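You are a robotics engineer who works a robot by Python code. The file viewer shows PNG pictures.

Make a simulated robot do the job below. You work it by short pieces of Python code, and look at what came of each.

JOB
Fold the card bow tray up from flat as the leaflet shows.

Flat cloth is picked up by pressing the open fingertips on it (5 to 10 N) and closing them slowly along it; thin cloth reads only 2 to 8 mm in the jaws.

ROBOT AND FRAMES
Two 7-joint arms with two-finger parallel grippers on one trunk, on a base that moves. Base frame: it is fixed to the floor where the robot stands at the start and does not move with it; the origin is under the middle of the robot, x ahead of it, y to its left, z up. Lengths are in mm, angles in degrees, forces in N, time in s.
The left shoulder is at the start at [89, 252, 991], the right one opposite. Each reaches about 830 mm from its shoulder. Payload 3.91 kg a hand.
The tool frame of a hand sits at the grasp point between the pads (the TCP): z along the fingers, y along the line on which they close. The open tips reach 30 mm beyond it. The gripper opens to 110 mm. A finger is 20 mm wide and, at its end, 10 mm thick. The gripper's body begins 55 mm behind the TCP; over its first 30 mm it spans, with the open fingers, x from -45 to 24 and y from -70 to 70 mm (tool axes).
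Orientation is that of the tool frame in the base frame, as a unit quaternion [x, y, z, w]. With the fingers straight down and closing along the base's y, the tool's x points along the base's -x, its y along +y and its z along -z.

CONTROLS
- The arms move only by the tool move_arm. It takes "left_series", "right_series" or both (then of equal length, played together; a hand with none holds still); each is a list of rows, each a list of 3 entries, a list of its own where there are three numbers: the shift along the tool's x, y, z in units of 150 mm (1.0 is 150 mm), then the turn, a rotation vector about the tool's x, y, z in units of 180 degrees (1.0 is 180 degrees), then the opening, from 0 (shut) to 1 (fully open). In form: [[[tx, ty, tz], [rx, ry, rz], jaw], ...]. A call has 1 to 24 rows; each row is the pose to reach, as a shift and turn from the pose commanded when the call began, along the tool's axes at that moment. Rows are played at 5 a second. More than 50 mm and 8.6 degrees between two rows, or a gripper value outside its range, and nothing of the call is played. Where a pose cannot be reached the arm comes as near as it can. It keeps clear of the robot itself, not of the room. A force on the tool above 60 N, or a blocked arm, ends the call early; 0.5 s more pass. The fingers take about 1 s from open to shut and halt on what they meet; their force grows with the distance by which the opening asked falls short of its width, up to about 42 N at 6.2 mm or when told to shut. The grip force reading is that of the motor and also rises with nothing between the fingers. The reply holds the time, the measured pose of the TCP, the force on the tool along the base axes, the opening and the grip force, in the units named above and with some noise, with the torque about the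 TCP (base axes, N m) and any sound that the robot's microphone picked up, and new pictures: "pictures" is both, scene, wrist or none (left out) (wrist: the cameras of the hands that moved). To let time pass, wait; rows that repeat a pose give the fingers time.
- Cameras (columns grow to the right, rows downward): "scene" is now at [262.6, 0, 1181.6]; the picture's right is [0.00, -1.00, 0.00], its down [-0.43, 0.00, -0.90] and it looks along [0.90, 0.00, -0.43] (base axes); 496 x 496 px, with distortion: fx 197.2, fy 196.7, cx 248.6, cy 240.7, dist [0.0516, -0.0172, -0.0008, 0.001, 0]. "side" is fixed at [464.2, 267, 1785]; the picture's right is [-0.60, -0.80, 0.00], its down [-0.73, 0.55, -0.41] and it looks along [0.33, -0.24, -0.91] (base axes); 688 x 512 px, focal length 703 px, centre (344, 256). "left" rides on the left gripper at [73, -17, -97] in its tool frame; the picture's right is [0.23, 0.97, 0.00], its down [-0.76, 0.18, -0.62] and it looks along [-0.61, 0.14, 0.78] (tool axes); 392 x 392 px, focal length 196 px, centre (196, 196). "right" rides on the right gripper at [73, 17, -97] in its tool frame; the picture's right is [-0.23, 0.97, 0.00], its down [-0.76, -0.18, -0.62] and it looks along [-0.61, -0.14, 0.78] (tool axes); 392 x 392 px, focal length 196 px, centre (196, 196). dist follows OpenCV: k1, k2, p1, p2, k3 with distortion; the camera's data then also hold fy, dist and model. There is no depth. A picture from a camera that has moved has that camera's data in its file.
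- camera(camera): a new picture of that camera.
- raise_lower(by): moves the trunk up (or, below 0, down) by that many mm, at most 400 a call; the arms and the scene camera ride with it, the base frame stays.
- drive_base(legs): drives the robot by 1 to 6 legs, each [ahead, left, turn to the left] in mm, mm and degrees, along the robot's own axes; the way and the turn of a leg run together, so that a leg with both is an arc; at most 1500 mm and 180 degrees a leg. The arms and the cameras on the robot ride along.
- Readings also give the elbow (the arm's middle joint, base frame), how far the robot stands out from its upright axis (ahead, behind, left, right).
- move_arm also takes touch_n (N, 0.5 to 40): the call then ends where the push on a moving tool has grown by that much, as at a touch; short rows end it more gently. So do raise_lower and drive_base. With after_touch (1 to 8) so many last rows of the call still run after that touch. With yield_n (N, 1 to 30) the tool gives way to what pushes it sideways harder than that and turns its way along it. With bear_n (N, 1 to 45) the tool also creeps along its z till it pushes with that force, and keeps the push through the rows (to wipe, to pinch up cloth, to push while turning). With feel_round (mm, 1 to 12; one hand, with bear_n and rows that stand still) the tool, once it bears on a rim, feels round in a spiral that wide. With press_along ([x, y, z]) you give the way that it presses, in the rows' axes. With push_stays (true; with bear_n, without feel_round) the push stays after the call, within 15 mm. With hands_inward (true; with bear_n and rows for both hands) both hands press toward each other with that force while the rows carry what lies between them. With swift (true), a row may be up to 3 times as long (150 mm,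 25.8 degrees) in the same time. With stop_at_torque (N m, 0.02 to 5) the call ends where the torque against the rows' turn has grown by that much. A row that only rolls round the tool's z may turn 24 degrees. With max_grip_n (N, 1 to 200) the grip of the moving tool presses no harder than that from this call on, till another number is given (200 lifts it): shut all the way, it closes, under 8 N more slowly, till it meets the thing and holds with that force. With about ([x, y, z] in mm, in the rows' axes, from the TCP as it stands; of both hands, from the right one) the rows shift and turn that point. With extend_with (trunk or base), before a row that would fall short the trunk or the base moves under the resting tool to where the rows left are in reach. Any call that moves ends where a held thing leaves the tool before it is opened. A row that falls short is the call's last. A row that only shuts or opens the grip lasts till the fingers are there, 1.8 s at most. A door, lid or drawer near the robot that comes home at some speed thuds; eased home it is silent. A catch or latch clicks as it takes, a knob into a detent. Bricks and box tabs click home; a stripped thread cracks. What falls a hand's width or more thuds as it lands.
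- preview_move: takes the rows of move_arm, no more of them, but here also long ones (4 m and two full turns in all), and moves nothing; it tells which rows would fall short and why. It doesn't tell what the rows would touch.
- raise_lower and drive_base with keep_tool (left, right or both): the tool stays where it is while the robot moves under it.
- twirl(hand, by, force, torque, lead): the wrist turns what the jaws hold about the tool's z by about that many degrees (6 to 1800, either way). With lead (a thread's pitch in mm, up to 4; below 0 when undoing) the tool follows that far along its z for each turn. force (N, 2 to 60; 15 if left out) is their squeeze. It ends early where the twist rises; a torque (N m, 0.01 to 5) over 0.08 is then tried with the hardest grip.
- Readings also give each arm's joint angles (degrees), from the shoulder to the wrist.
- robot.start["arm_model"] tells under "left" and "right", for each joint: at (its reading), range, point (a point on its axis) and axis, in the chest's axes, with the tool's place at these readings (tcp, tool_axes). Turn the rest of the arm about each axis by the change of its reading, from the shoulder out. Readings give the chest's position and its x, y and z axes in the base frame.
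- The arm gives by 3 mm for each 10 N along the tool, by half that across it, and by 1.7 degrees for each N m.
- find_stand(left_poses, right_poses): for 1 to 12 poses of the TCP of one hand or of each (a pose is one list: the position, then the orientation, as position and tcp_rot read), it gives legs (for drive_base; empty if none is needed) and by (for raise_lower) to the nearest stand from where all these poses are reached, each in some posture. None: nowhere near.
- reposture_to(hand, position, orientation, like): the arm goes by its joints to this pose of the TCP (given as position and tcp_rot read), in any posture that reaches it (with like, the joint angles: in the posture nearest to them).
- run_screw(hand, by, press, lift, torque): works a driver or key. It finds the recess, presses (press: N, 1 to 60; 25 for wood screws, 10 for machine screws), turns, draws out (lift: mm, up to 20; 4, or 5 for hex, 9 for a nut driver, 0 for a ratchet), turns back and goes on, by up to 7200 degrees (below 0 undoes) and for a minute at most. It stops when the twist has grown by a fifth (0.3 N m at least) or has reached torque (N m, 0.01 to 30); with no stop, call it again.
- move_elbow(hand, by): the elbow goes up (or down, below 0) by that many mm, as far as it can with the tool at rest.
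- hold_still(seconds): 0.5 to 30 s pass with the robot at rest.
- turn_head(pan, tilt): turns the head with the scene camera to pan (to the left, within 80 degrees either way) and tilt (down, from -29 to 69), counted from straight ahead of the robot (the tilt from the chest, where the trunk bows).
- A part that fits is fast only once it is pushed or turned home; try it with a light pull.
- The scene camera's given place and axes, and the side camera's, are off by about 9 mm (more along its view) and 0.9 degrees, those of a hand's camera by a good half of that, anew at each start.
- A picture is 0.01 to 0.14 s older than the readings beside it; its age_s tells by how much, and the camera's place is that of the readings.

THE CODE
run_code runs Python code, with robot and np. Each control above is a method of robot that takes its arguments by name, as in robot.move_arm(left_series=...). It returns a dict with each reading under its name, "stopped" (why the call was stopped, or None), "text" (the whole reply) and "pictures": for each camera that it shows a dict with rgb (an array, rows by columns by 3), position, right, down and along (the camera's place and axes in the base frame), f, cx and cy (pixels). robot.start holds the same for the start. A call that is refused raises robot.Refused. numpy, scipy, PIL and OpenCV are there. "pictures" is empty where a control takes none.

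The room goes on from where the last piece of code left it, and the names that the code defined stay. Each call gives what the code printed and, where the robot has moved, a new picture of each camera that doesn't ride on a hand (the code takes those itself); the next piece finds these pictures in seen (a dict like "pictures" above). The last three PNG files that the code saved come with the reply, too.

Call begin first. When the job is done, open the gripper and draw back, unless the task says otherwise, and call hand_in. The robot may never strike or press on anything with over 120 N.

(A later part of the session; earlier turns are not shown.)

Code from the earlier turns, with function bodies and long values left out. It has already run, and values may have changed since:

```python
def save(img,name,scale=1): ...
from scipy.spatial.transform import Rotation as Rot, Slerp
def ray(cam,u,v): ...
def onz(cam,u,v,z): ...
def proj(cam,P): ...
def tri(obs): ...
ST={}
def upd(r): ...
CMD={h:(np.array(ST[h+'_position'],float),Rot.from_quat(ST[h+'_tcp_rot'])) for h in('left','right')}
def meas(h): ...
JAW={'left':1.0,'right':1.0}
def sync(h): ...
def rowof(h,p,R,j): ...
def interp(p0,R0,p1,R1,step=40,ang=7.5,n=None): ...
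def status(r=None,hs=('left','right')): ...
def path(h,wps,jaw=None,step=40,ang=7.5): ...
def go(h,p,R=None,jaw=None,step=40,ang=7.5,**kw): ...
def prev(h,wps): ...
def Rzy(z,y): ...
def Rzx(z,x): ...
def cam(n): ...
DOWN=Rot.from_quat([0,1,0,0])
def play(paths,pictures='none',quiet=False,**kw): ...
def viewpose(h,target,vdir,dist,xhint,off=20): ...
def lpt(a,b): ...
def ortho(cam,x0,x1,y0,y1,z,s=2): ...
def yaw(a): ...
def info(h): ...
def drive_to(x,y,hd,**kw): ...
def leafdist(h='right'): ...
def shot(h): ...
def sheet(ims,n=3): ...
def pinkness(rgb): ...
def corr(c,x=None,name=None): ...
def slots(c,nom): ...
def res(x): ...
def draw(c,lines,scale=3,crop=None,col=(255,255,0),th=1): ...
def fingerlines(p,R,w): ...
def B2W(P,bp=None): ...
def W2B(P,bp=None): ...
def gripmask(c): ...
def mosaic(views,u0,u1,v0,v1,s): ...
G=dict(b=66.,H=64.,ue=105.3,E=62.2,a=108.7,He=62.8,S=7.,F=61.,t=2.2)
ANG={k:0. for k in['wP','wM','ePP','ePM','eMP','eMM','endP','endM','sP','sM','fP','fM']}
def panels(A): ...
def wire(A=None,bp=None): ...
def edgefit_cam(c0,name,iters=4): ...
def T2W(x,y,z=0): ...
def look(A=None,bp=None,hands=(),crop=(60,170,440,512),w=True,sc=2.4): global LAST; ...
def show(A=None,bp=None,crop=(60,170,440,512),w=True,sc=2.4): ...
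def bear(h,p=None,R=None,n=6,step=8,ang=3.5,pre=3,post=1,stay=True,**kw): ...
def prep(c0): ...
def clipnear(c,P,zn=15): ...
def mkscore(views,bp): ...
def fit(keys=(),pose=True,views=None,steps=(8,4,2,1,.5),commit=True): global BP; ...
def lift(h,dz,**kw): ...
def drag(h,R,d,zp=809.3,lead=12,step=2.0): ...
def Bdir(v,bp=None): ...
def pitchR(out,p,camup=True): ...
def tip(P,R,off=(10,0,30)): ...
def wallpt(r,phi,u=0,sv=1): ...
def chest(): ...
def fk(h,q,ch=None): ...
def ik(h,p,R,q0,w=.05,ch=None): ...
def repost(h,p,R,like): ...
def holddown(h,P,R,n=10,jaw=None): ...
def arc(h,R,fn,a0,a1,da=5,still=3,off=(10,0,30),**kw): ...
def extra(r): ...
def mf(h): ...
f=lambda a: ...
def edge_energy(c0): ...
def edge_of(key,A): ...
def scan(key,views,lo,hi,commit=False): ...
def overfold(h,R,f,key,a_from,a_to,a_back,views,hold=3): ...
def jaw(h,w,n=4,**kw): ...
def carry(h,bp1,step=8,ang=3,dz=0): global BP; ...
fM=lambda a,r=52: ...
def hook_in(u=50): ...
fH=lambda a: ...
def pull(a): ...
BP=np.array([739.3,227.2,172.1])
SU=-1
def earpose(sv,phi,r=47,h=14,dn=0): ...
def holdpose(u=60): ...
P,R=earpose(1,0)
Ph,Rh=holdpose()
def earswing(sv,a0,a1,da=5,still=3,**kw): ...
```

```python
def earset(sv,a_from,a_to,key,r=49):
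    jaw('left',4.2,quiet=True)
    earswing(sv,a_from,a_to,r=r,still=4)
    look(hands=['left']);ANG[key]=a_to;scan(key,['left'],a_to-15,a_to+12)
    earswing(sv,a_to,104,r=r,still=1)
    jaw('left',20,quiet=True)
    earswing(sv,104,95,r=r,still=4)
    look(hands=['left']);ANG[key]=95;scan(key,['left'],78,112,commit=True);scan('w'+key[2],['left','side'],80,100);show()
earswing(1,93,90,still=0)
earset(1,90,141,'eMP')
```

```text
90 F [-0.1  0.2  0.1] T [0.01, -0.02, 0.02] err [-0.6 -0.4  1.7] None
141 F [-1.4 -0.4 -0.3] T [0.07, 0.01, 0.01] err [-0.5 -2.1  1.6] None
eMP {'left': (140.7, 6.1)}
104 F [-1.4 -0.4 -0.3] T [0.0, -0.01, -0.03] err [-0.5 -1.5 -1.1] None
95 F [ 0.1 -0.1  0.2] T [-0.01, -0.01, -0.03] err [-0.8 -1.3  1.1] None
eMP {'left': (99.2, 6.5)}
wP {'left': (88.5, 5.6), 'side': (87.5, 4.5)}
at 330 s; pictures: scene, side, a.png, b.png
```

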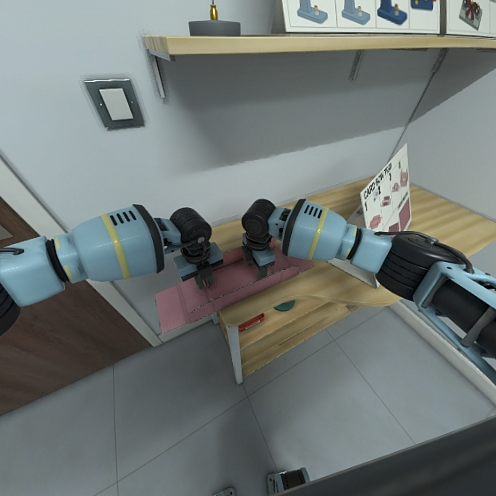

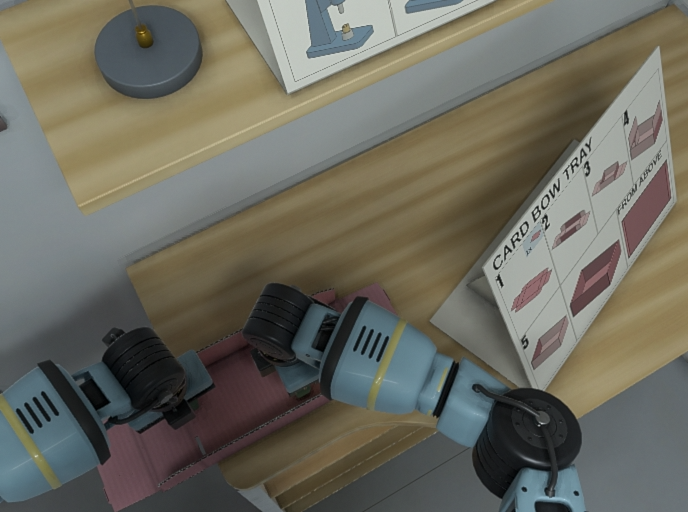

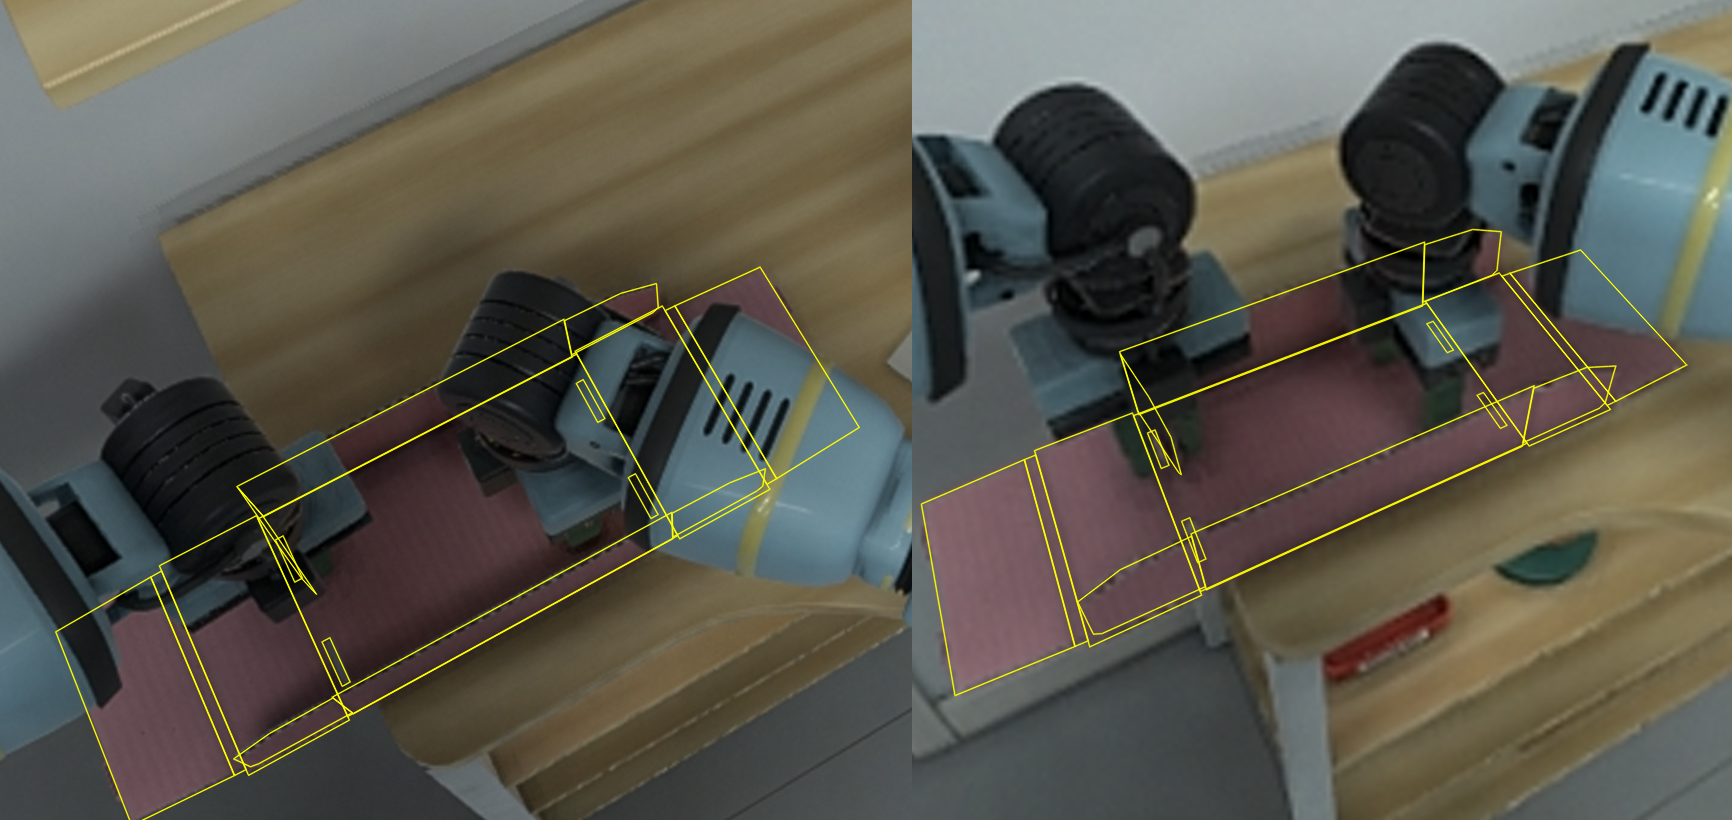

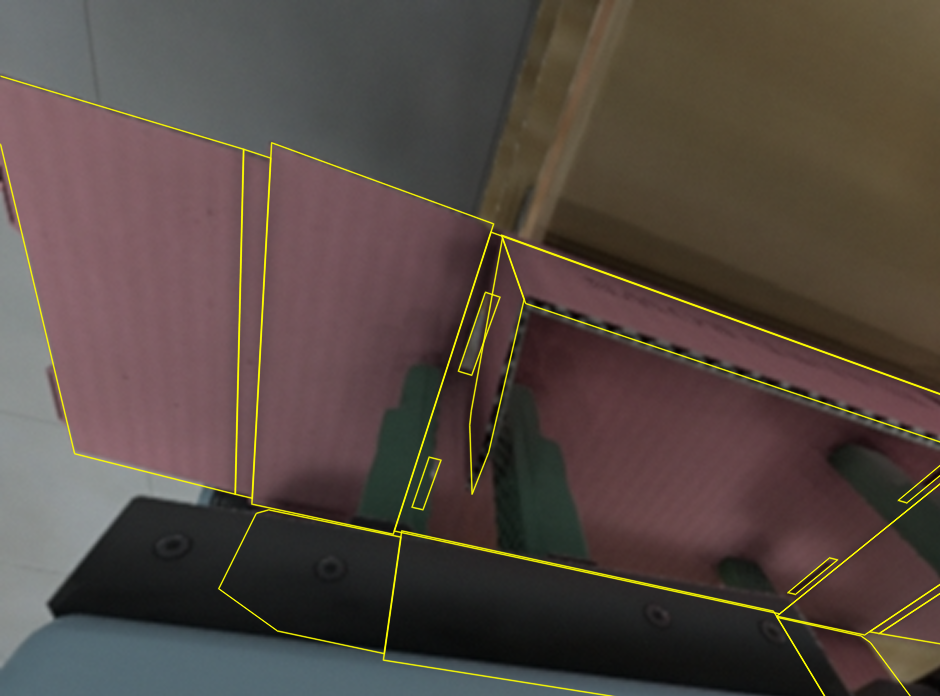

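```python
def earsquare(sv,key,a=92):
    earswing(sv,95,a,still=1)
    jaw('left',3.5,quiet=True);jaw('left',20,quiet=True)
    look(hands=['left']);scan(key,['left'],78,112,commit=True)
    lift('left',70,step=14,quiet=True)
def earstart(sv):
    P,R=earpose(sv,0)
    p0,R0=CMD['left']
    go('left',P+[0,0,72],R,jaw=.2,quiet=True)
    go('left',P,R,step=12);info('left')
earsquare(1,'eMP')
go('left',B2W([SU*150,0,120]),earpose(1,0)[1],quiet=True)
earstart(-1)
prev('left',[earpose(-1,a) for a in(30,60,90,115,140)])
earset(-1,0,138,'eMM')
```

```text
92 F [ 0.1 -0.1  0.2] T [-0.02, 0.02, 0.03] err [-0.6 -2.4  0.5] None
eMP {'left': (93.2, 5.8)}
left [698.  383.3 826.3] z [0.0, -0.0, -1.0] F [0.4, 0.0, 0.4] w 22.2 g 0.1 err [-0.1 -1.3  0. ]
left q [108.6, 24.1, -101.4, 102.3, -100.6, 77.4, 4.1] elbow [733.6, 679.1, 1087.7]
every row is in reach
138 F [-1.   0.6 -0.2] T [-0.02, 0.0, 0.01] err [0.4 0.3 0.8] None
eMM {'left': (143.9, 3.8)}
104 F [-1.   0.6 -0.2] T [-0.02, -0.03, 0.03] err [-0.6 -1.8  1.2] None
95 F [-0.3  0.4 -0.2] T [0.04, 0.0, 0.0] err [-1.7  0.2  1.5] None
eMM {'left': (99.2, 6.4)}
wM {'left': (88.3, 4.6), 'side': (88.8, 7.9)}
at 352 s; pictures: scene, side, a.png, b.png
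```

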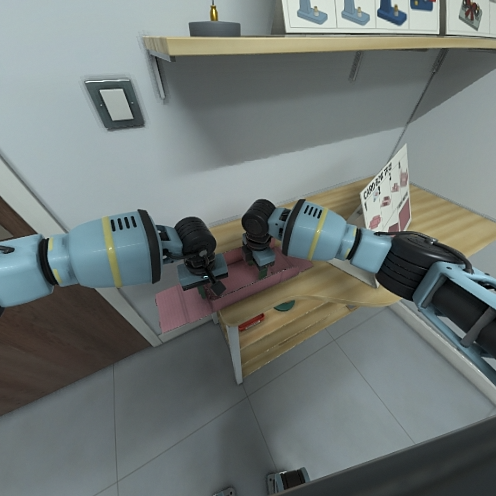

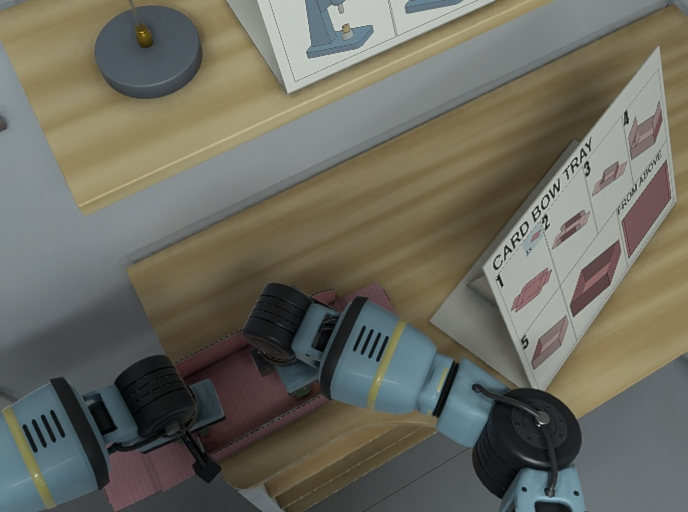

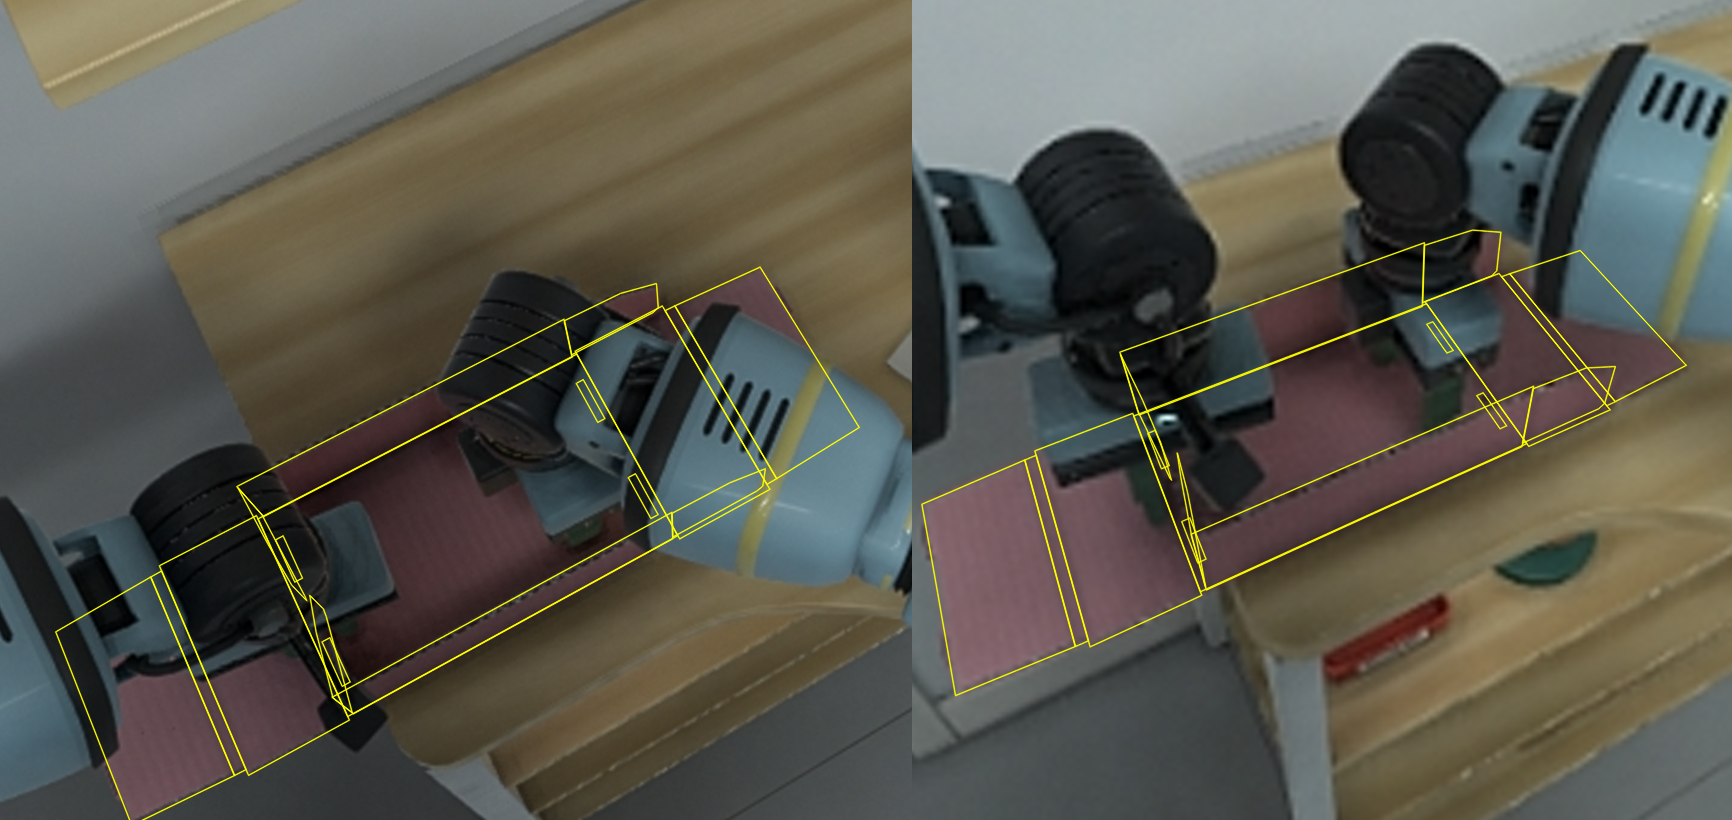

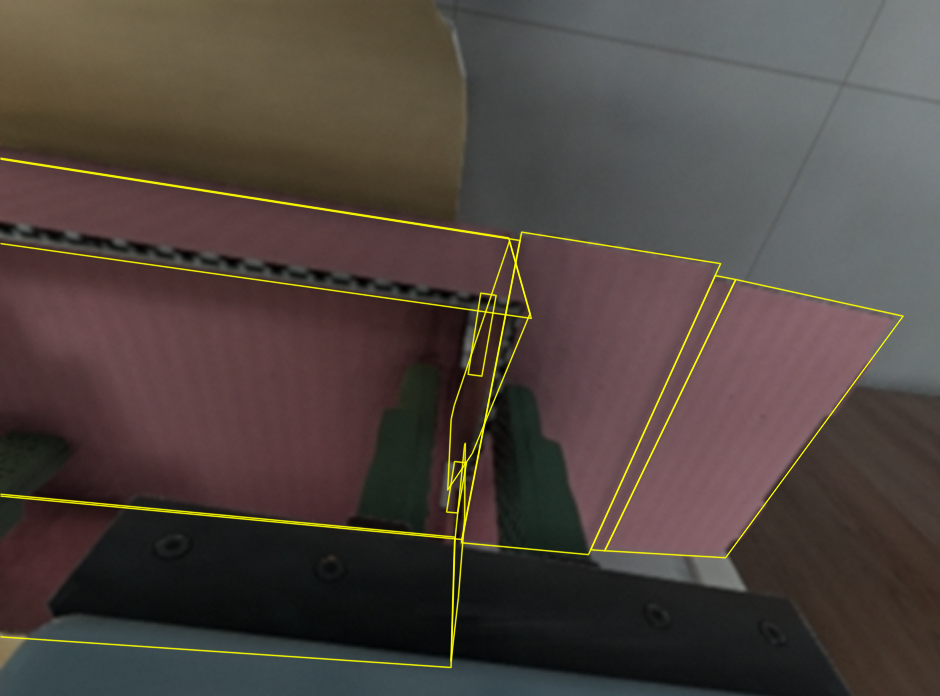

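```python
earsquare(-1,'eMM',92)
Rv=Rzx([0,0,-1],Bdir([SU,0,0]))
go('left',B2W([SU*110,0,125]),Rzx([0,0,-1],Bdir([0,-1,0])))
go('left',B2W([SU*150,0,125]),Rzx([0,0,-1],Bdir([-SU,0,0])));info('left')
robot.hold_still(seconds=.6)
look(hands=['left','right']);fit()
for k in('wP','wM'): scan(k,['left','right','side'],80,100)
for k in('eMP','eMM'): scan(k,['left','side','scene'],80,110)
show()
save(draw(corr(LAST['left']),[],4,(60,0,360,260)),'c.png')
```

```text
92 F [-0.3  0.4 -0.2] T [0.02, 0.03, -0.01] err [-0.8 -0.4  2.3] None
eMM {'left': (95.5, 7.6)}
left [757.4 333.5 909. ] z [0.0, -0.0, -1.0] F [0.7, 0.3, -1.3] w 20.3 g 0.1 err [0.2 0.4 1.7]
left [762.2 374.1 908.9] z [0.01, -0.0, -1.0] F [0.4, 0.7, -1.2] w 20.3 g 0.0 err [-0.9  1.4  1.6]
left q [120.1, 23.4, -101.0, 92.4, -87.7, 80.2, -7.3] elbow [736.7, 675.4, 1150.5]
fit [741.7 223.3 261.6] {'wP': 88, 'wM': 90, 'eMP': 93, 'eMM': 96} 80590
wP {'left': (89.0, 1.8), 'right': (87.5, 4.2), 'side': (88.2, 5.7)}
wM {'left': (88.1, 3.5), 'right': (88.8, 4.7), 'side': (88.5, 8.7)}
eMP {'left': (94.0, 9.8), 'side': (93.2, 8.9), 'scene': (87.8, 6.9)}
eMM {'left': (93.2, 10.0), 'side': (92.0, 9.4), 'scene': (94.0, 4.1)}
at 360 s; pictures: scene, side, a.png, b.png, c.png
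```

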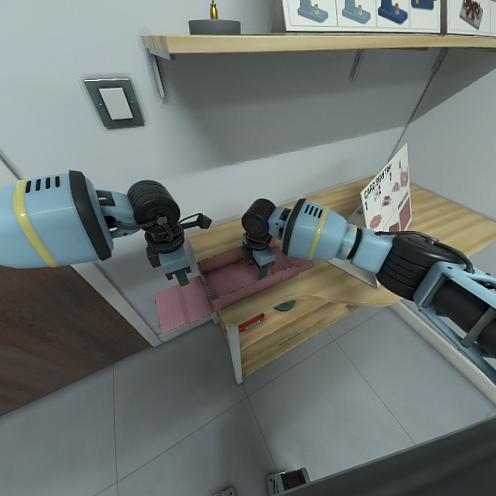

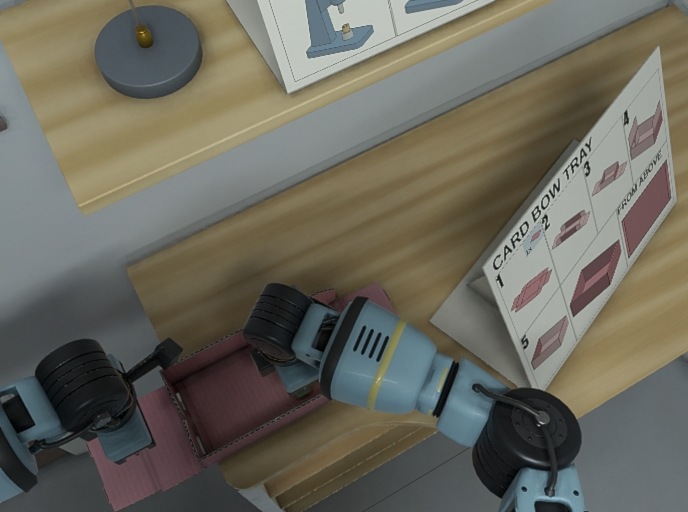

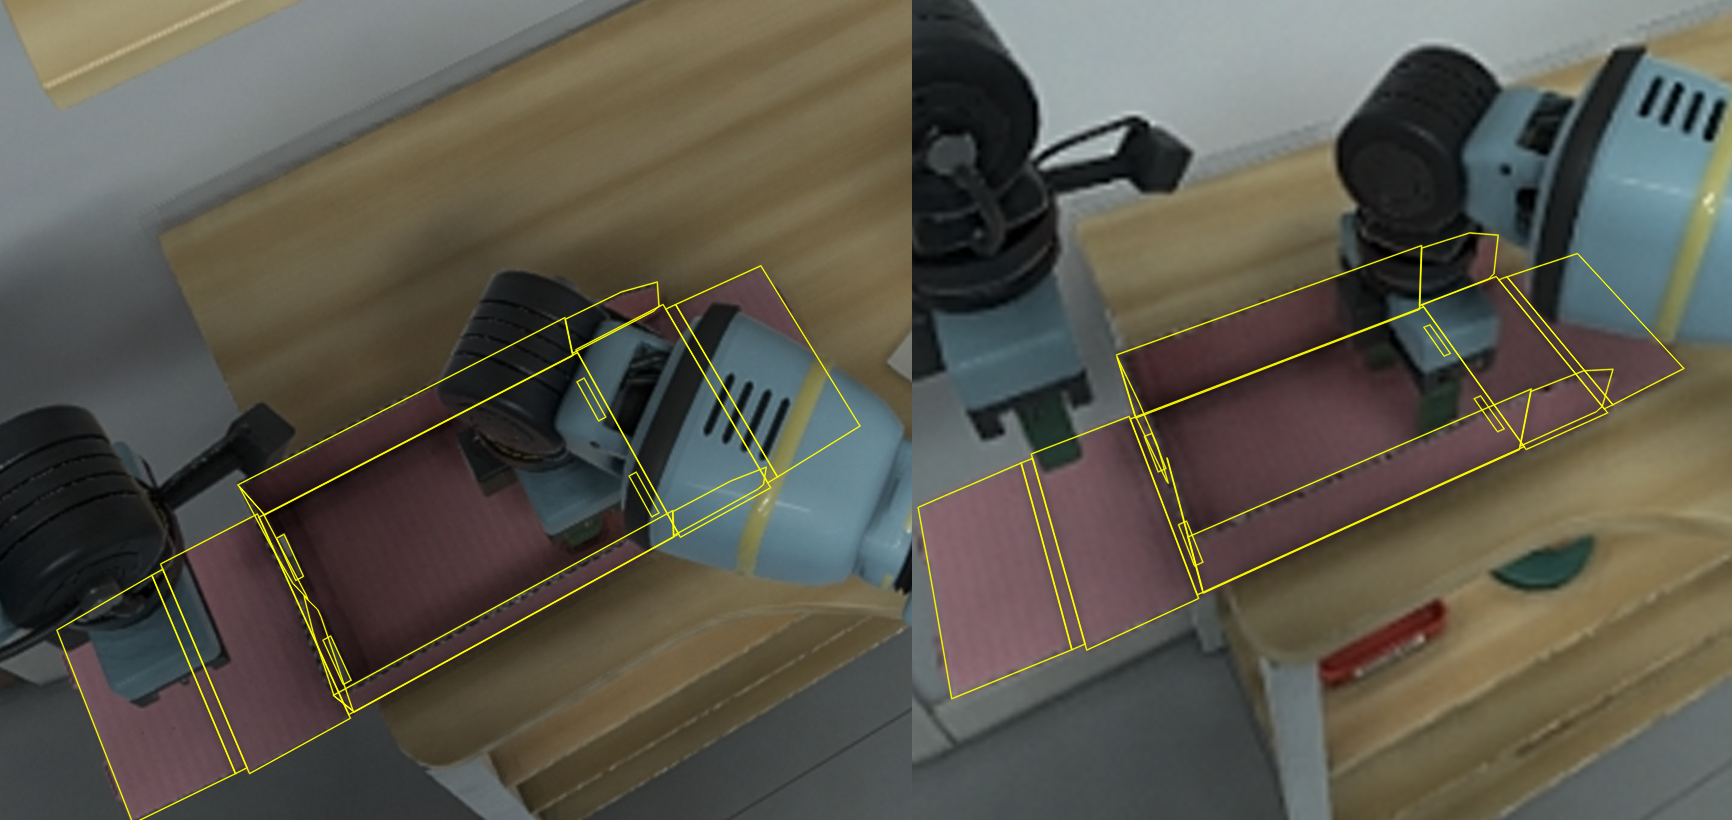

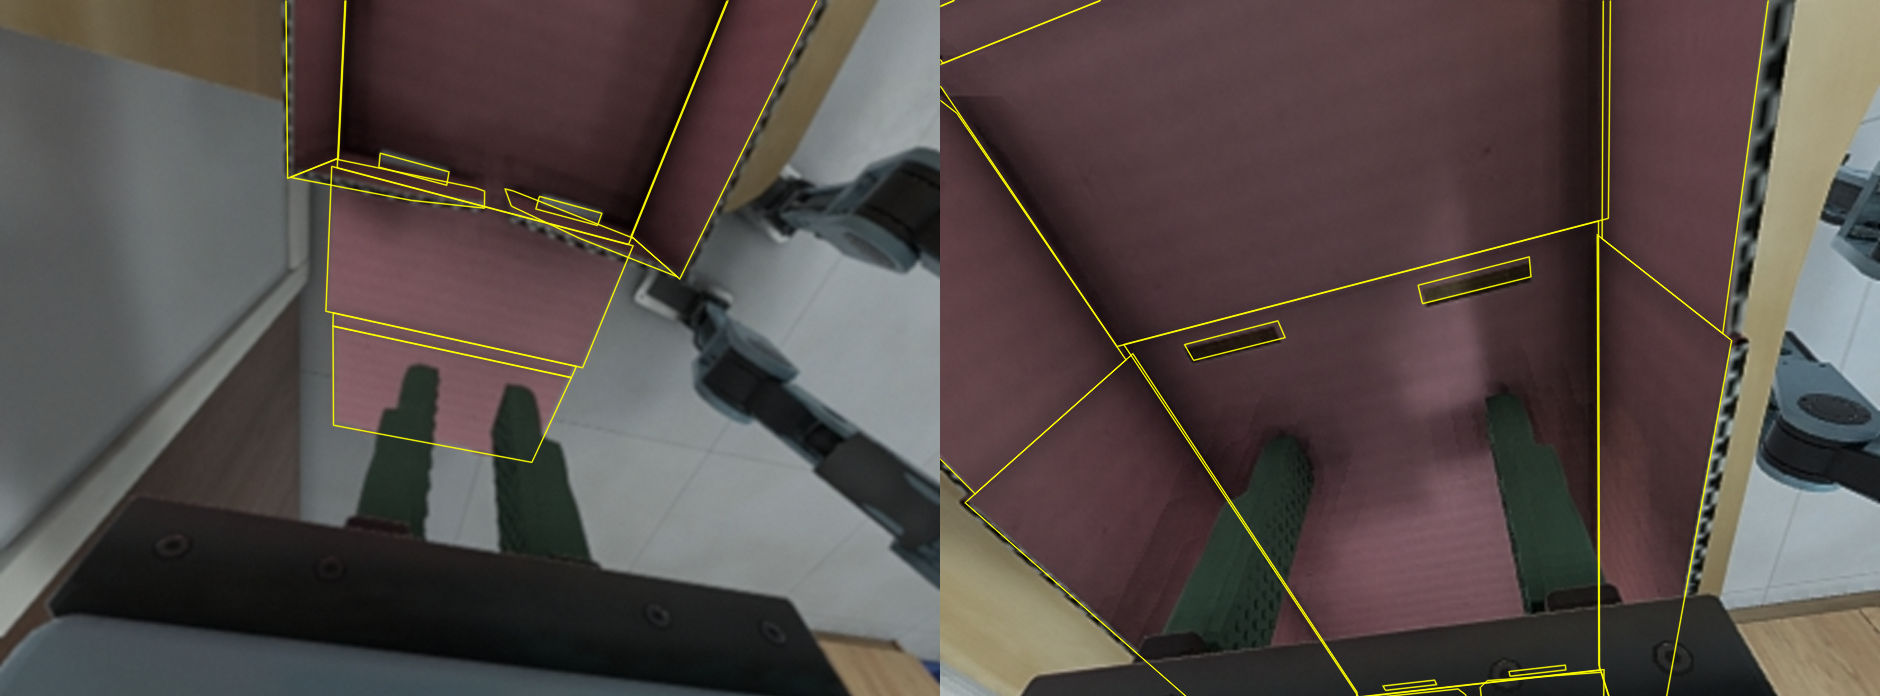

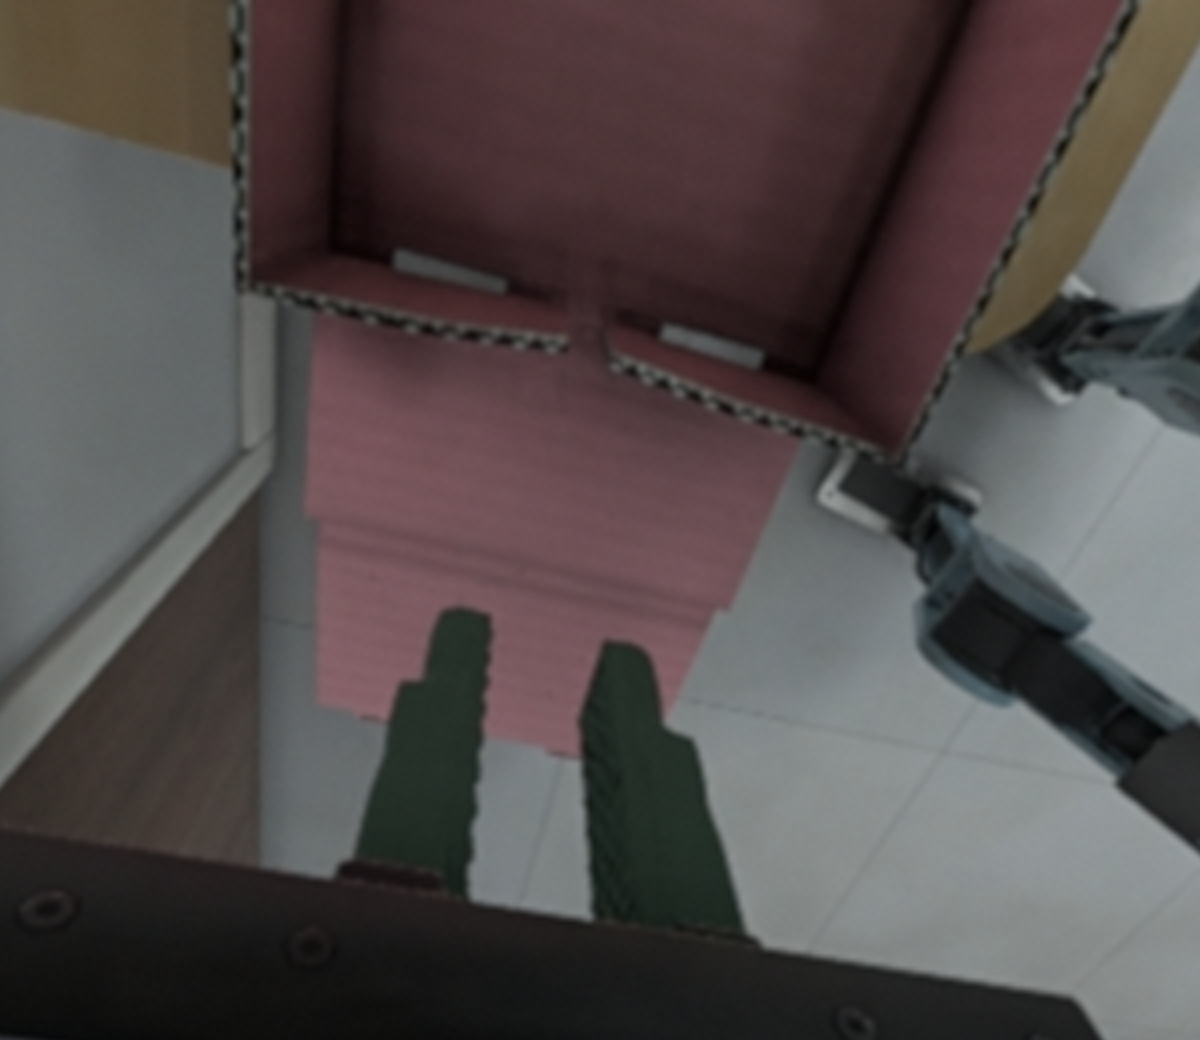

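```python
ANG.update(eMP=93.5,eMM=93,wM=88.5,wP=88.3)
def turn180(sv,target,dyaw=-180):
    # right hand pinches the back wall (sv) and turns clockwise
    Rp=yaw(BP[2] if abs(((BP[2]-82+180)%360)-180)<90 else BP[2]-180)*DOWN
    go('right',B2W([0,sv*67,118]),Rp,jaw=.27,quiet=True);info('right');print(leafdist())
    go('right',B2W([0,sv*66.5,55]),Rp,step=12)
    jaw('right',8,quiet=True);jaw('right',2.8)
    b0=BP.copy();b1=np.array([target[0],target[1],target[2]])
    carry('right',(b0+b1)/2);print(leafdist())
    carry('right',b1);info('right')
    jaw('right',30,quiet=True)
    lift('right',62,step=12,quiet=True)
go('left',[760,520,960],quiet=True)
lift('right',20,step=8,quiet=True);lift('right',75,quiet=True)
t=T2W(124,-92)
turn180(1,[t[0],t[1],81.5])
look(hands=['right']);fit()
for k in('wP','wM'): scan(k,['right','side'],80,100)
show()
```

```text
right q [103.8, 4.2, -73.2, 53.1, 70.6, -94.9, -57.6] elbow [515.9, 109.2, 1076.0]
190
right [805.8 212.9 837.6] z [0.0, 0.0, -1.0] F [0.4, 0.6, 0.0] w 29.4 g 0.1 err [-1.7 -0.7  0.3]
right [805.7 212.9 837.7] z [0.0, 0.0, -1.0] F [-0.3, 0.6, -0.5] w 2.6 g 1.1 err [-1.8 -0.7  0.4]
right [730.  158.5 838.4] z [0.0, 0.0, -1.0] F [0.8, -0.4, -0.7] w 2.6 g 1.0 err [-1.2  0.9  1.1]
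148
right [674.2 233.5 838.3] z [0.0, 0.0, -1.0] F [-0.4, 0.4, -0.1] w 2.6 g 1.4 err [-0.2  0.3  1. ]
right q [83.7, 19.9, -65.5, 95.5, 59.6, -103.1, 141.4] elbow [435.1, 48.4, 971.8]
fit [739.7 223.3  81. ] {'wP': 88, 'wM': 88, 'eMP': 94, 'eMM': 93} 51173
wP {'right': (87.7, 12.0), 'side': (89.8, 5.6)}
wM {'right': (89.0, 10.4), 'side': (87.8, 8.7)}
at 386 s; pictures: scene, side, a.png, b.png
```

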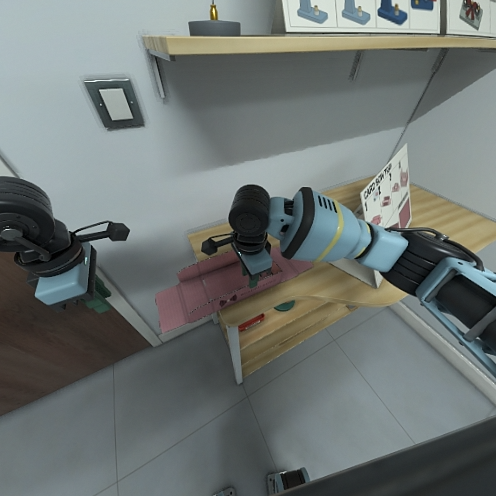

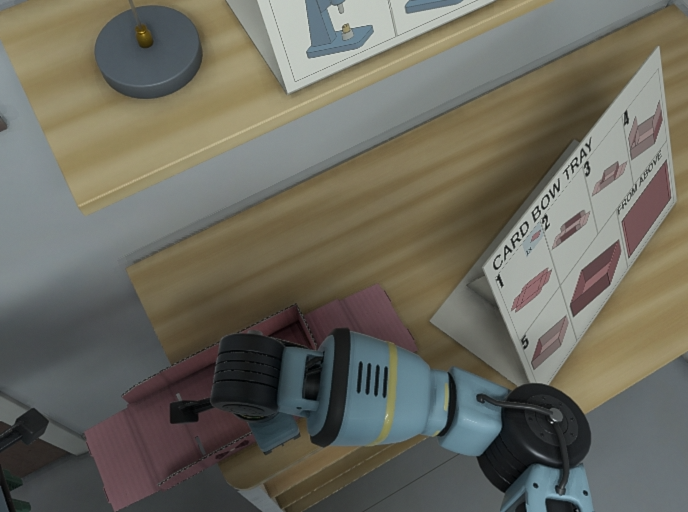

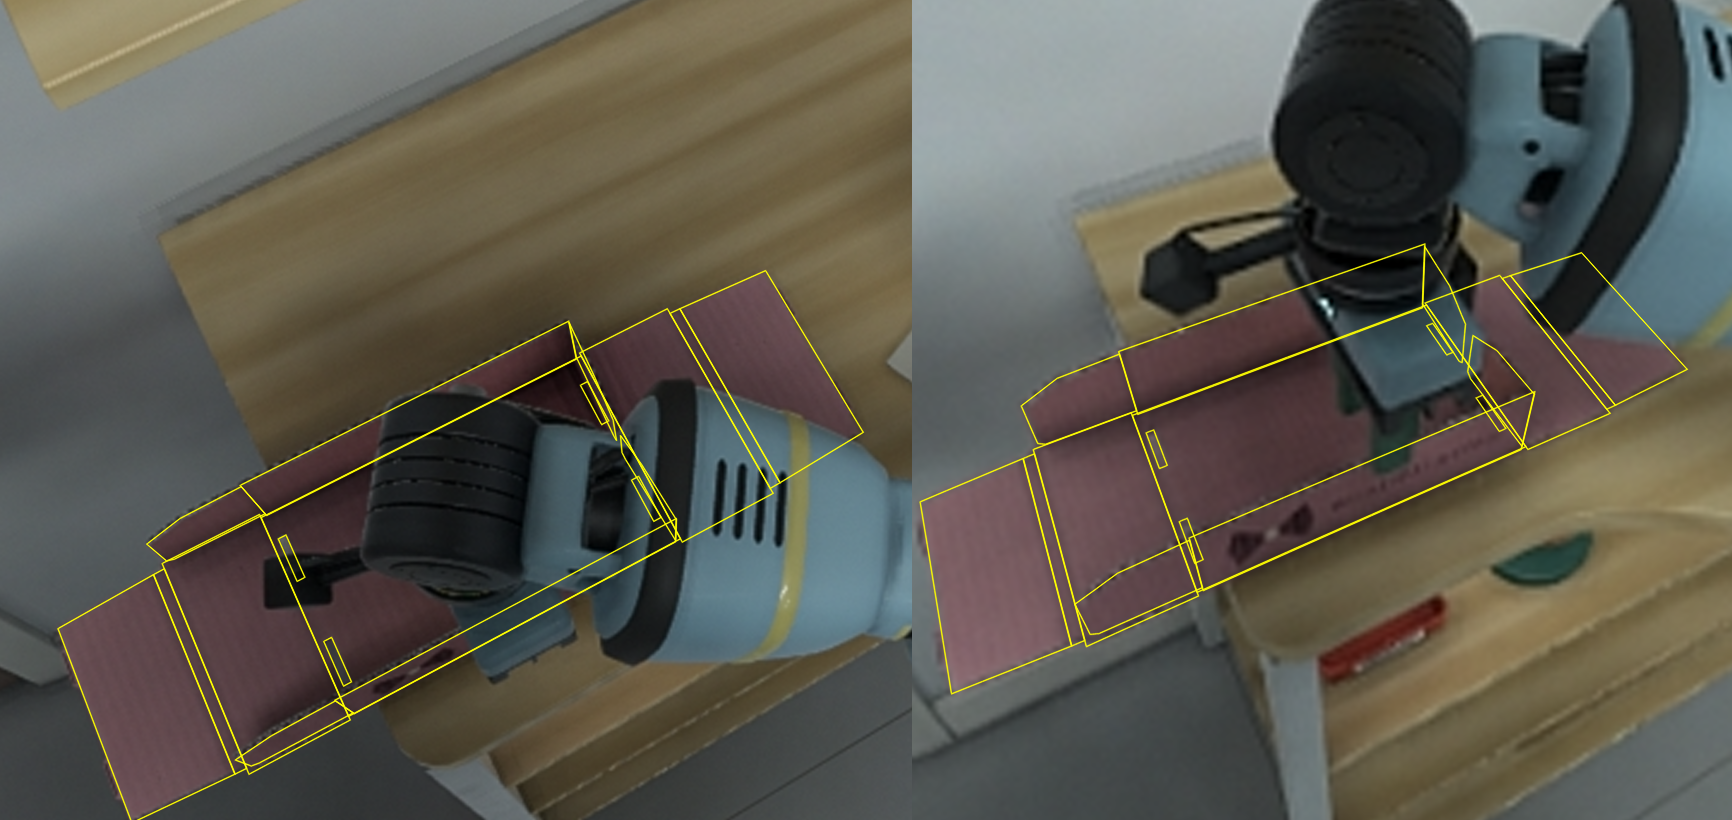

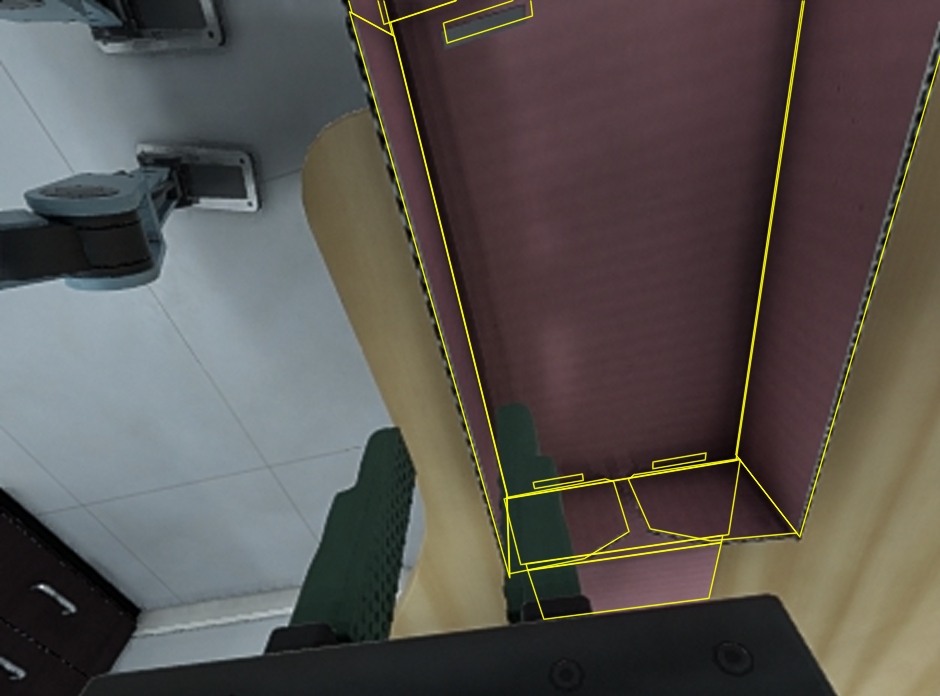

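```python
SU=1
def rehold(n=12):
    go('right',B2W([0,10*SU,125]),yaw(-90+90+82-90)*DOWN*Rot.from_euler('z',0),quiet=True) if False else None
def rehold(n=12,u=60):
    p,R=CMD['right']
    if ST['right_joint angles'][6]>60:
        go('right',B2W([0,0,125]),yaw(90)*R,quiet=True)
    Ph,Rh=holdpose(u)
    go('right',Ph+[0,0,95],Rh,jaw=.55,quiet=True);info('right');print(leafdist())
    holddown('right',Ph,Rh,n);print(leafdist())
rehold()
go('left',B2W([SU*150,0,125]),Rzx([0,0,-1],Bdir([-SU,0,0])));robot.hold_still(seconds=.6)
look(hands=['left','right']);fit()
earstart(-1)
earset(-1,0,139,'ePM')
```

```text
right q [105.8, 23.8, -80.6, 81.1, 79.8, -93.2, -47.4] elbow [459.3, 17.5, 1086.1]
146
right [730.9 165.1 812.1] z [0.0, 0.0, -1.0] F [-2.3, -0.7, 9.8] w 60.9 g 0.1 err [0.6 1.  4.2]
[-0.06, 0.09, -0.01]
142
left [762.4 371.4 907.8] z [0.0, 0.01, -1.0] F [-1.5, -0.6, -0.2] w 20.3 g 0.0 err [-0.7 -0.1  0.5]
fit [741.2 223.3  81.2] {'wP': 88, 'wM': 88, 'eMP': 94, 'eMM': 93} 73939
left [828.3 364.4 827. ] z [0.01, 0.0, -1.0] F [0.4, -0.4, 0.5] w 22.5 g 0.1 err [-1.3  0.6  0.7]
left q [109.0, 17.5, -101.2, 70.5, -92.5, 75.3, -22.5] elbow [729.9, 643.3, 1097.7]
139 F [0.9 0.3 0.7] T [-0.02, 0.0, -0.03] err [-1.7 -2.2 -0.3] None
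ePM {'left': (136.5, 5.9)}
104 F [0.9 0.3 0.7] T [0.01, -0.01, -0.03] err [ 0.5 -0.8  2.4] None
95 F [ 0.4 -0.  -0.1] T [0.0, 0.0, 0.01] err [0.5 0.7 1.1] None
ePM {'left': (94.0, 7.8)}
wM {'left': (90.7, 5.8), 'side': (89.2, 4.1)}
at 413 s; pictures: scene, side, a.png, b.png
```

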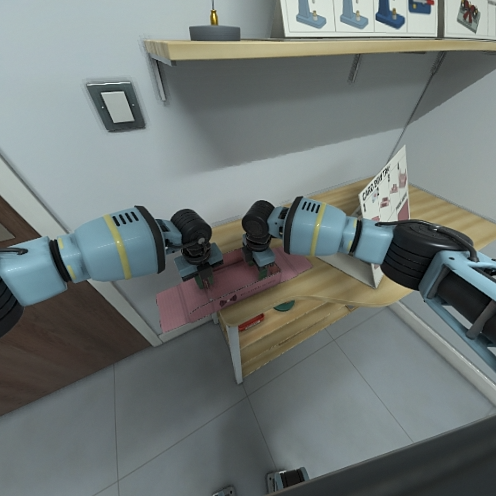

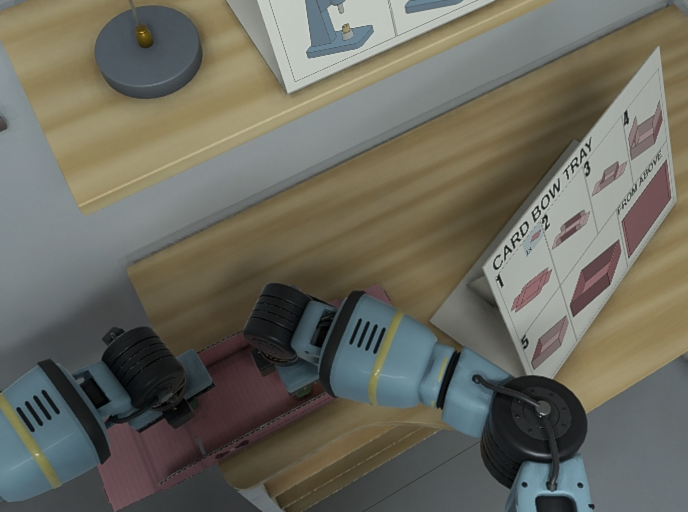

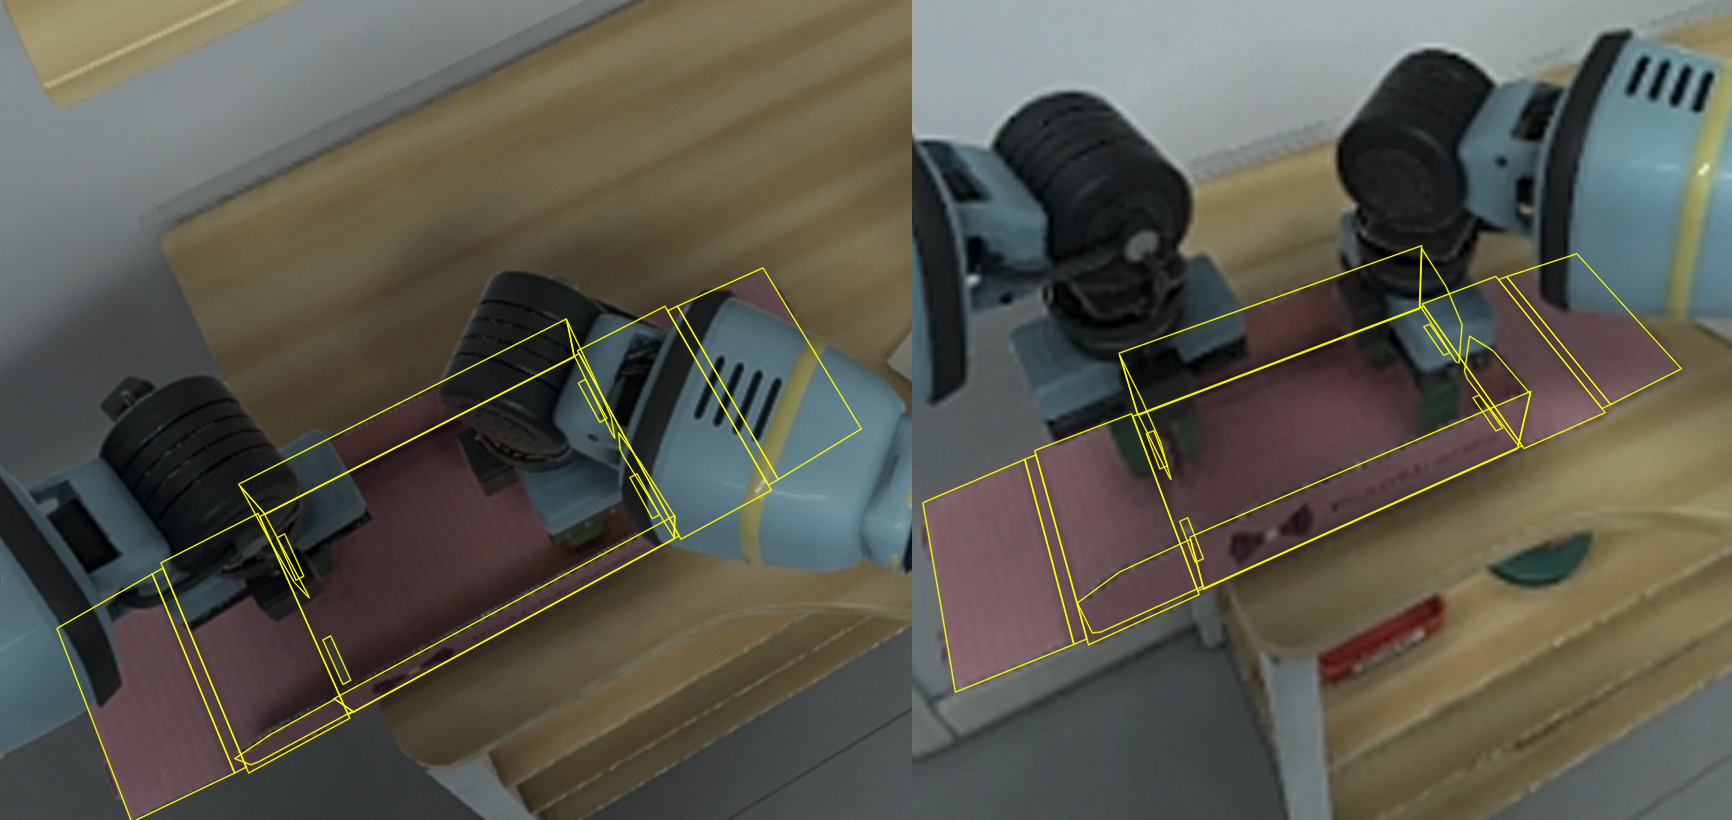

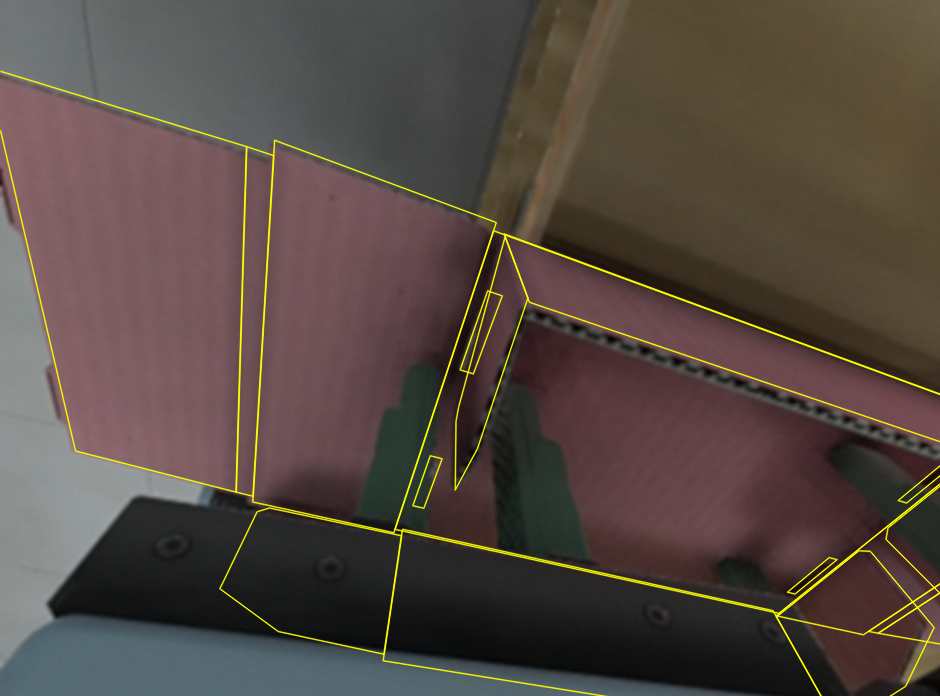

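```python
lift('left',70,step=14,quiet=True)
go('left',B2W([SU*150,0,120]),earpose(1,0)[1],quiet=True)
earstart(1)
earset(1,0,137,'ePP')
if ANG['ePP']>95.5: earsquare(1,'ePP',91)
else: lift('left',70,step=14,quiet=True)
def overview():
    go('left',B2W([SU*150,0,125]),Rzx([0,0,-1],Bdir([-SU,0,0])),quiet=True)
    robot.hold_still(seconds=.6)
    look(hands=['left','right']);fit()
overview()
for k in('wP','wM'): scan(k,['left','right','side'],80,100)
for k in('ePP','ePM'): scan(k,['left','side'],80,110,commit=True)
show()
save(draw(corr(LAST['left']),[],4,(60,0,360,260)),'c.png')
```

```text
left [698.3 381.8 827.1] z [0.0, 0.01, -1.0] F [0.6, 0.4, -0.3] w 21.7 g 0.1 err [-0.8 -2.1  0.8]
left q [109.4, 23.1, -103.4, 101.1, -99.5, 75.9, 3.5] elbow [731.8, 677.8, 1099.3]
137 F [ 0.8 -0.4  0.1] T [0.05, -0.01, 0.03] err [1.6 1.  1.4] None
ePP {'left': (139.0, 4.6)}
104 F [ 0.8 -0.4  0.1] T [0.01, 0.02, 0.0] err [ 0.9 -0.1  0.4] None
95 F [-0.2  0.   0.2] T [-0.02, -0.02, -0.01] err [-0.5 -0.4  0.2] None
ePP {'left': (93.8, 7.0)}
wP {'left': (87.5, 4.5), 'side': (88.2, 8.7)}
fit [741.7 222.3  81. ] {'wP': 88, 'wM': 88, 'ePP': 94, 'ePM': 94, 'eMP': 94, 'eMM': 93} 71261
wP {'left': (87.5, 3.5), 'right': (89.0, 4.6), 'side': (87.7, 9.6)}
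wM {'left': (90.5, 1.7), 'right': (89.2, 4.1), 'side': (89.5, 5.9)}
ePP {'left': (92.8, 9.7), 'side': (91.8, 8.6)}
ePM {'left': (95.2, 9.6), 'side': (94.5, 9.2)}
at 437 s; pictures: scene, side, a.png, b.png, c.png
```

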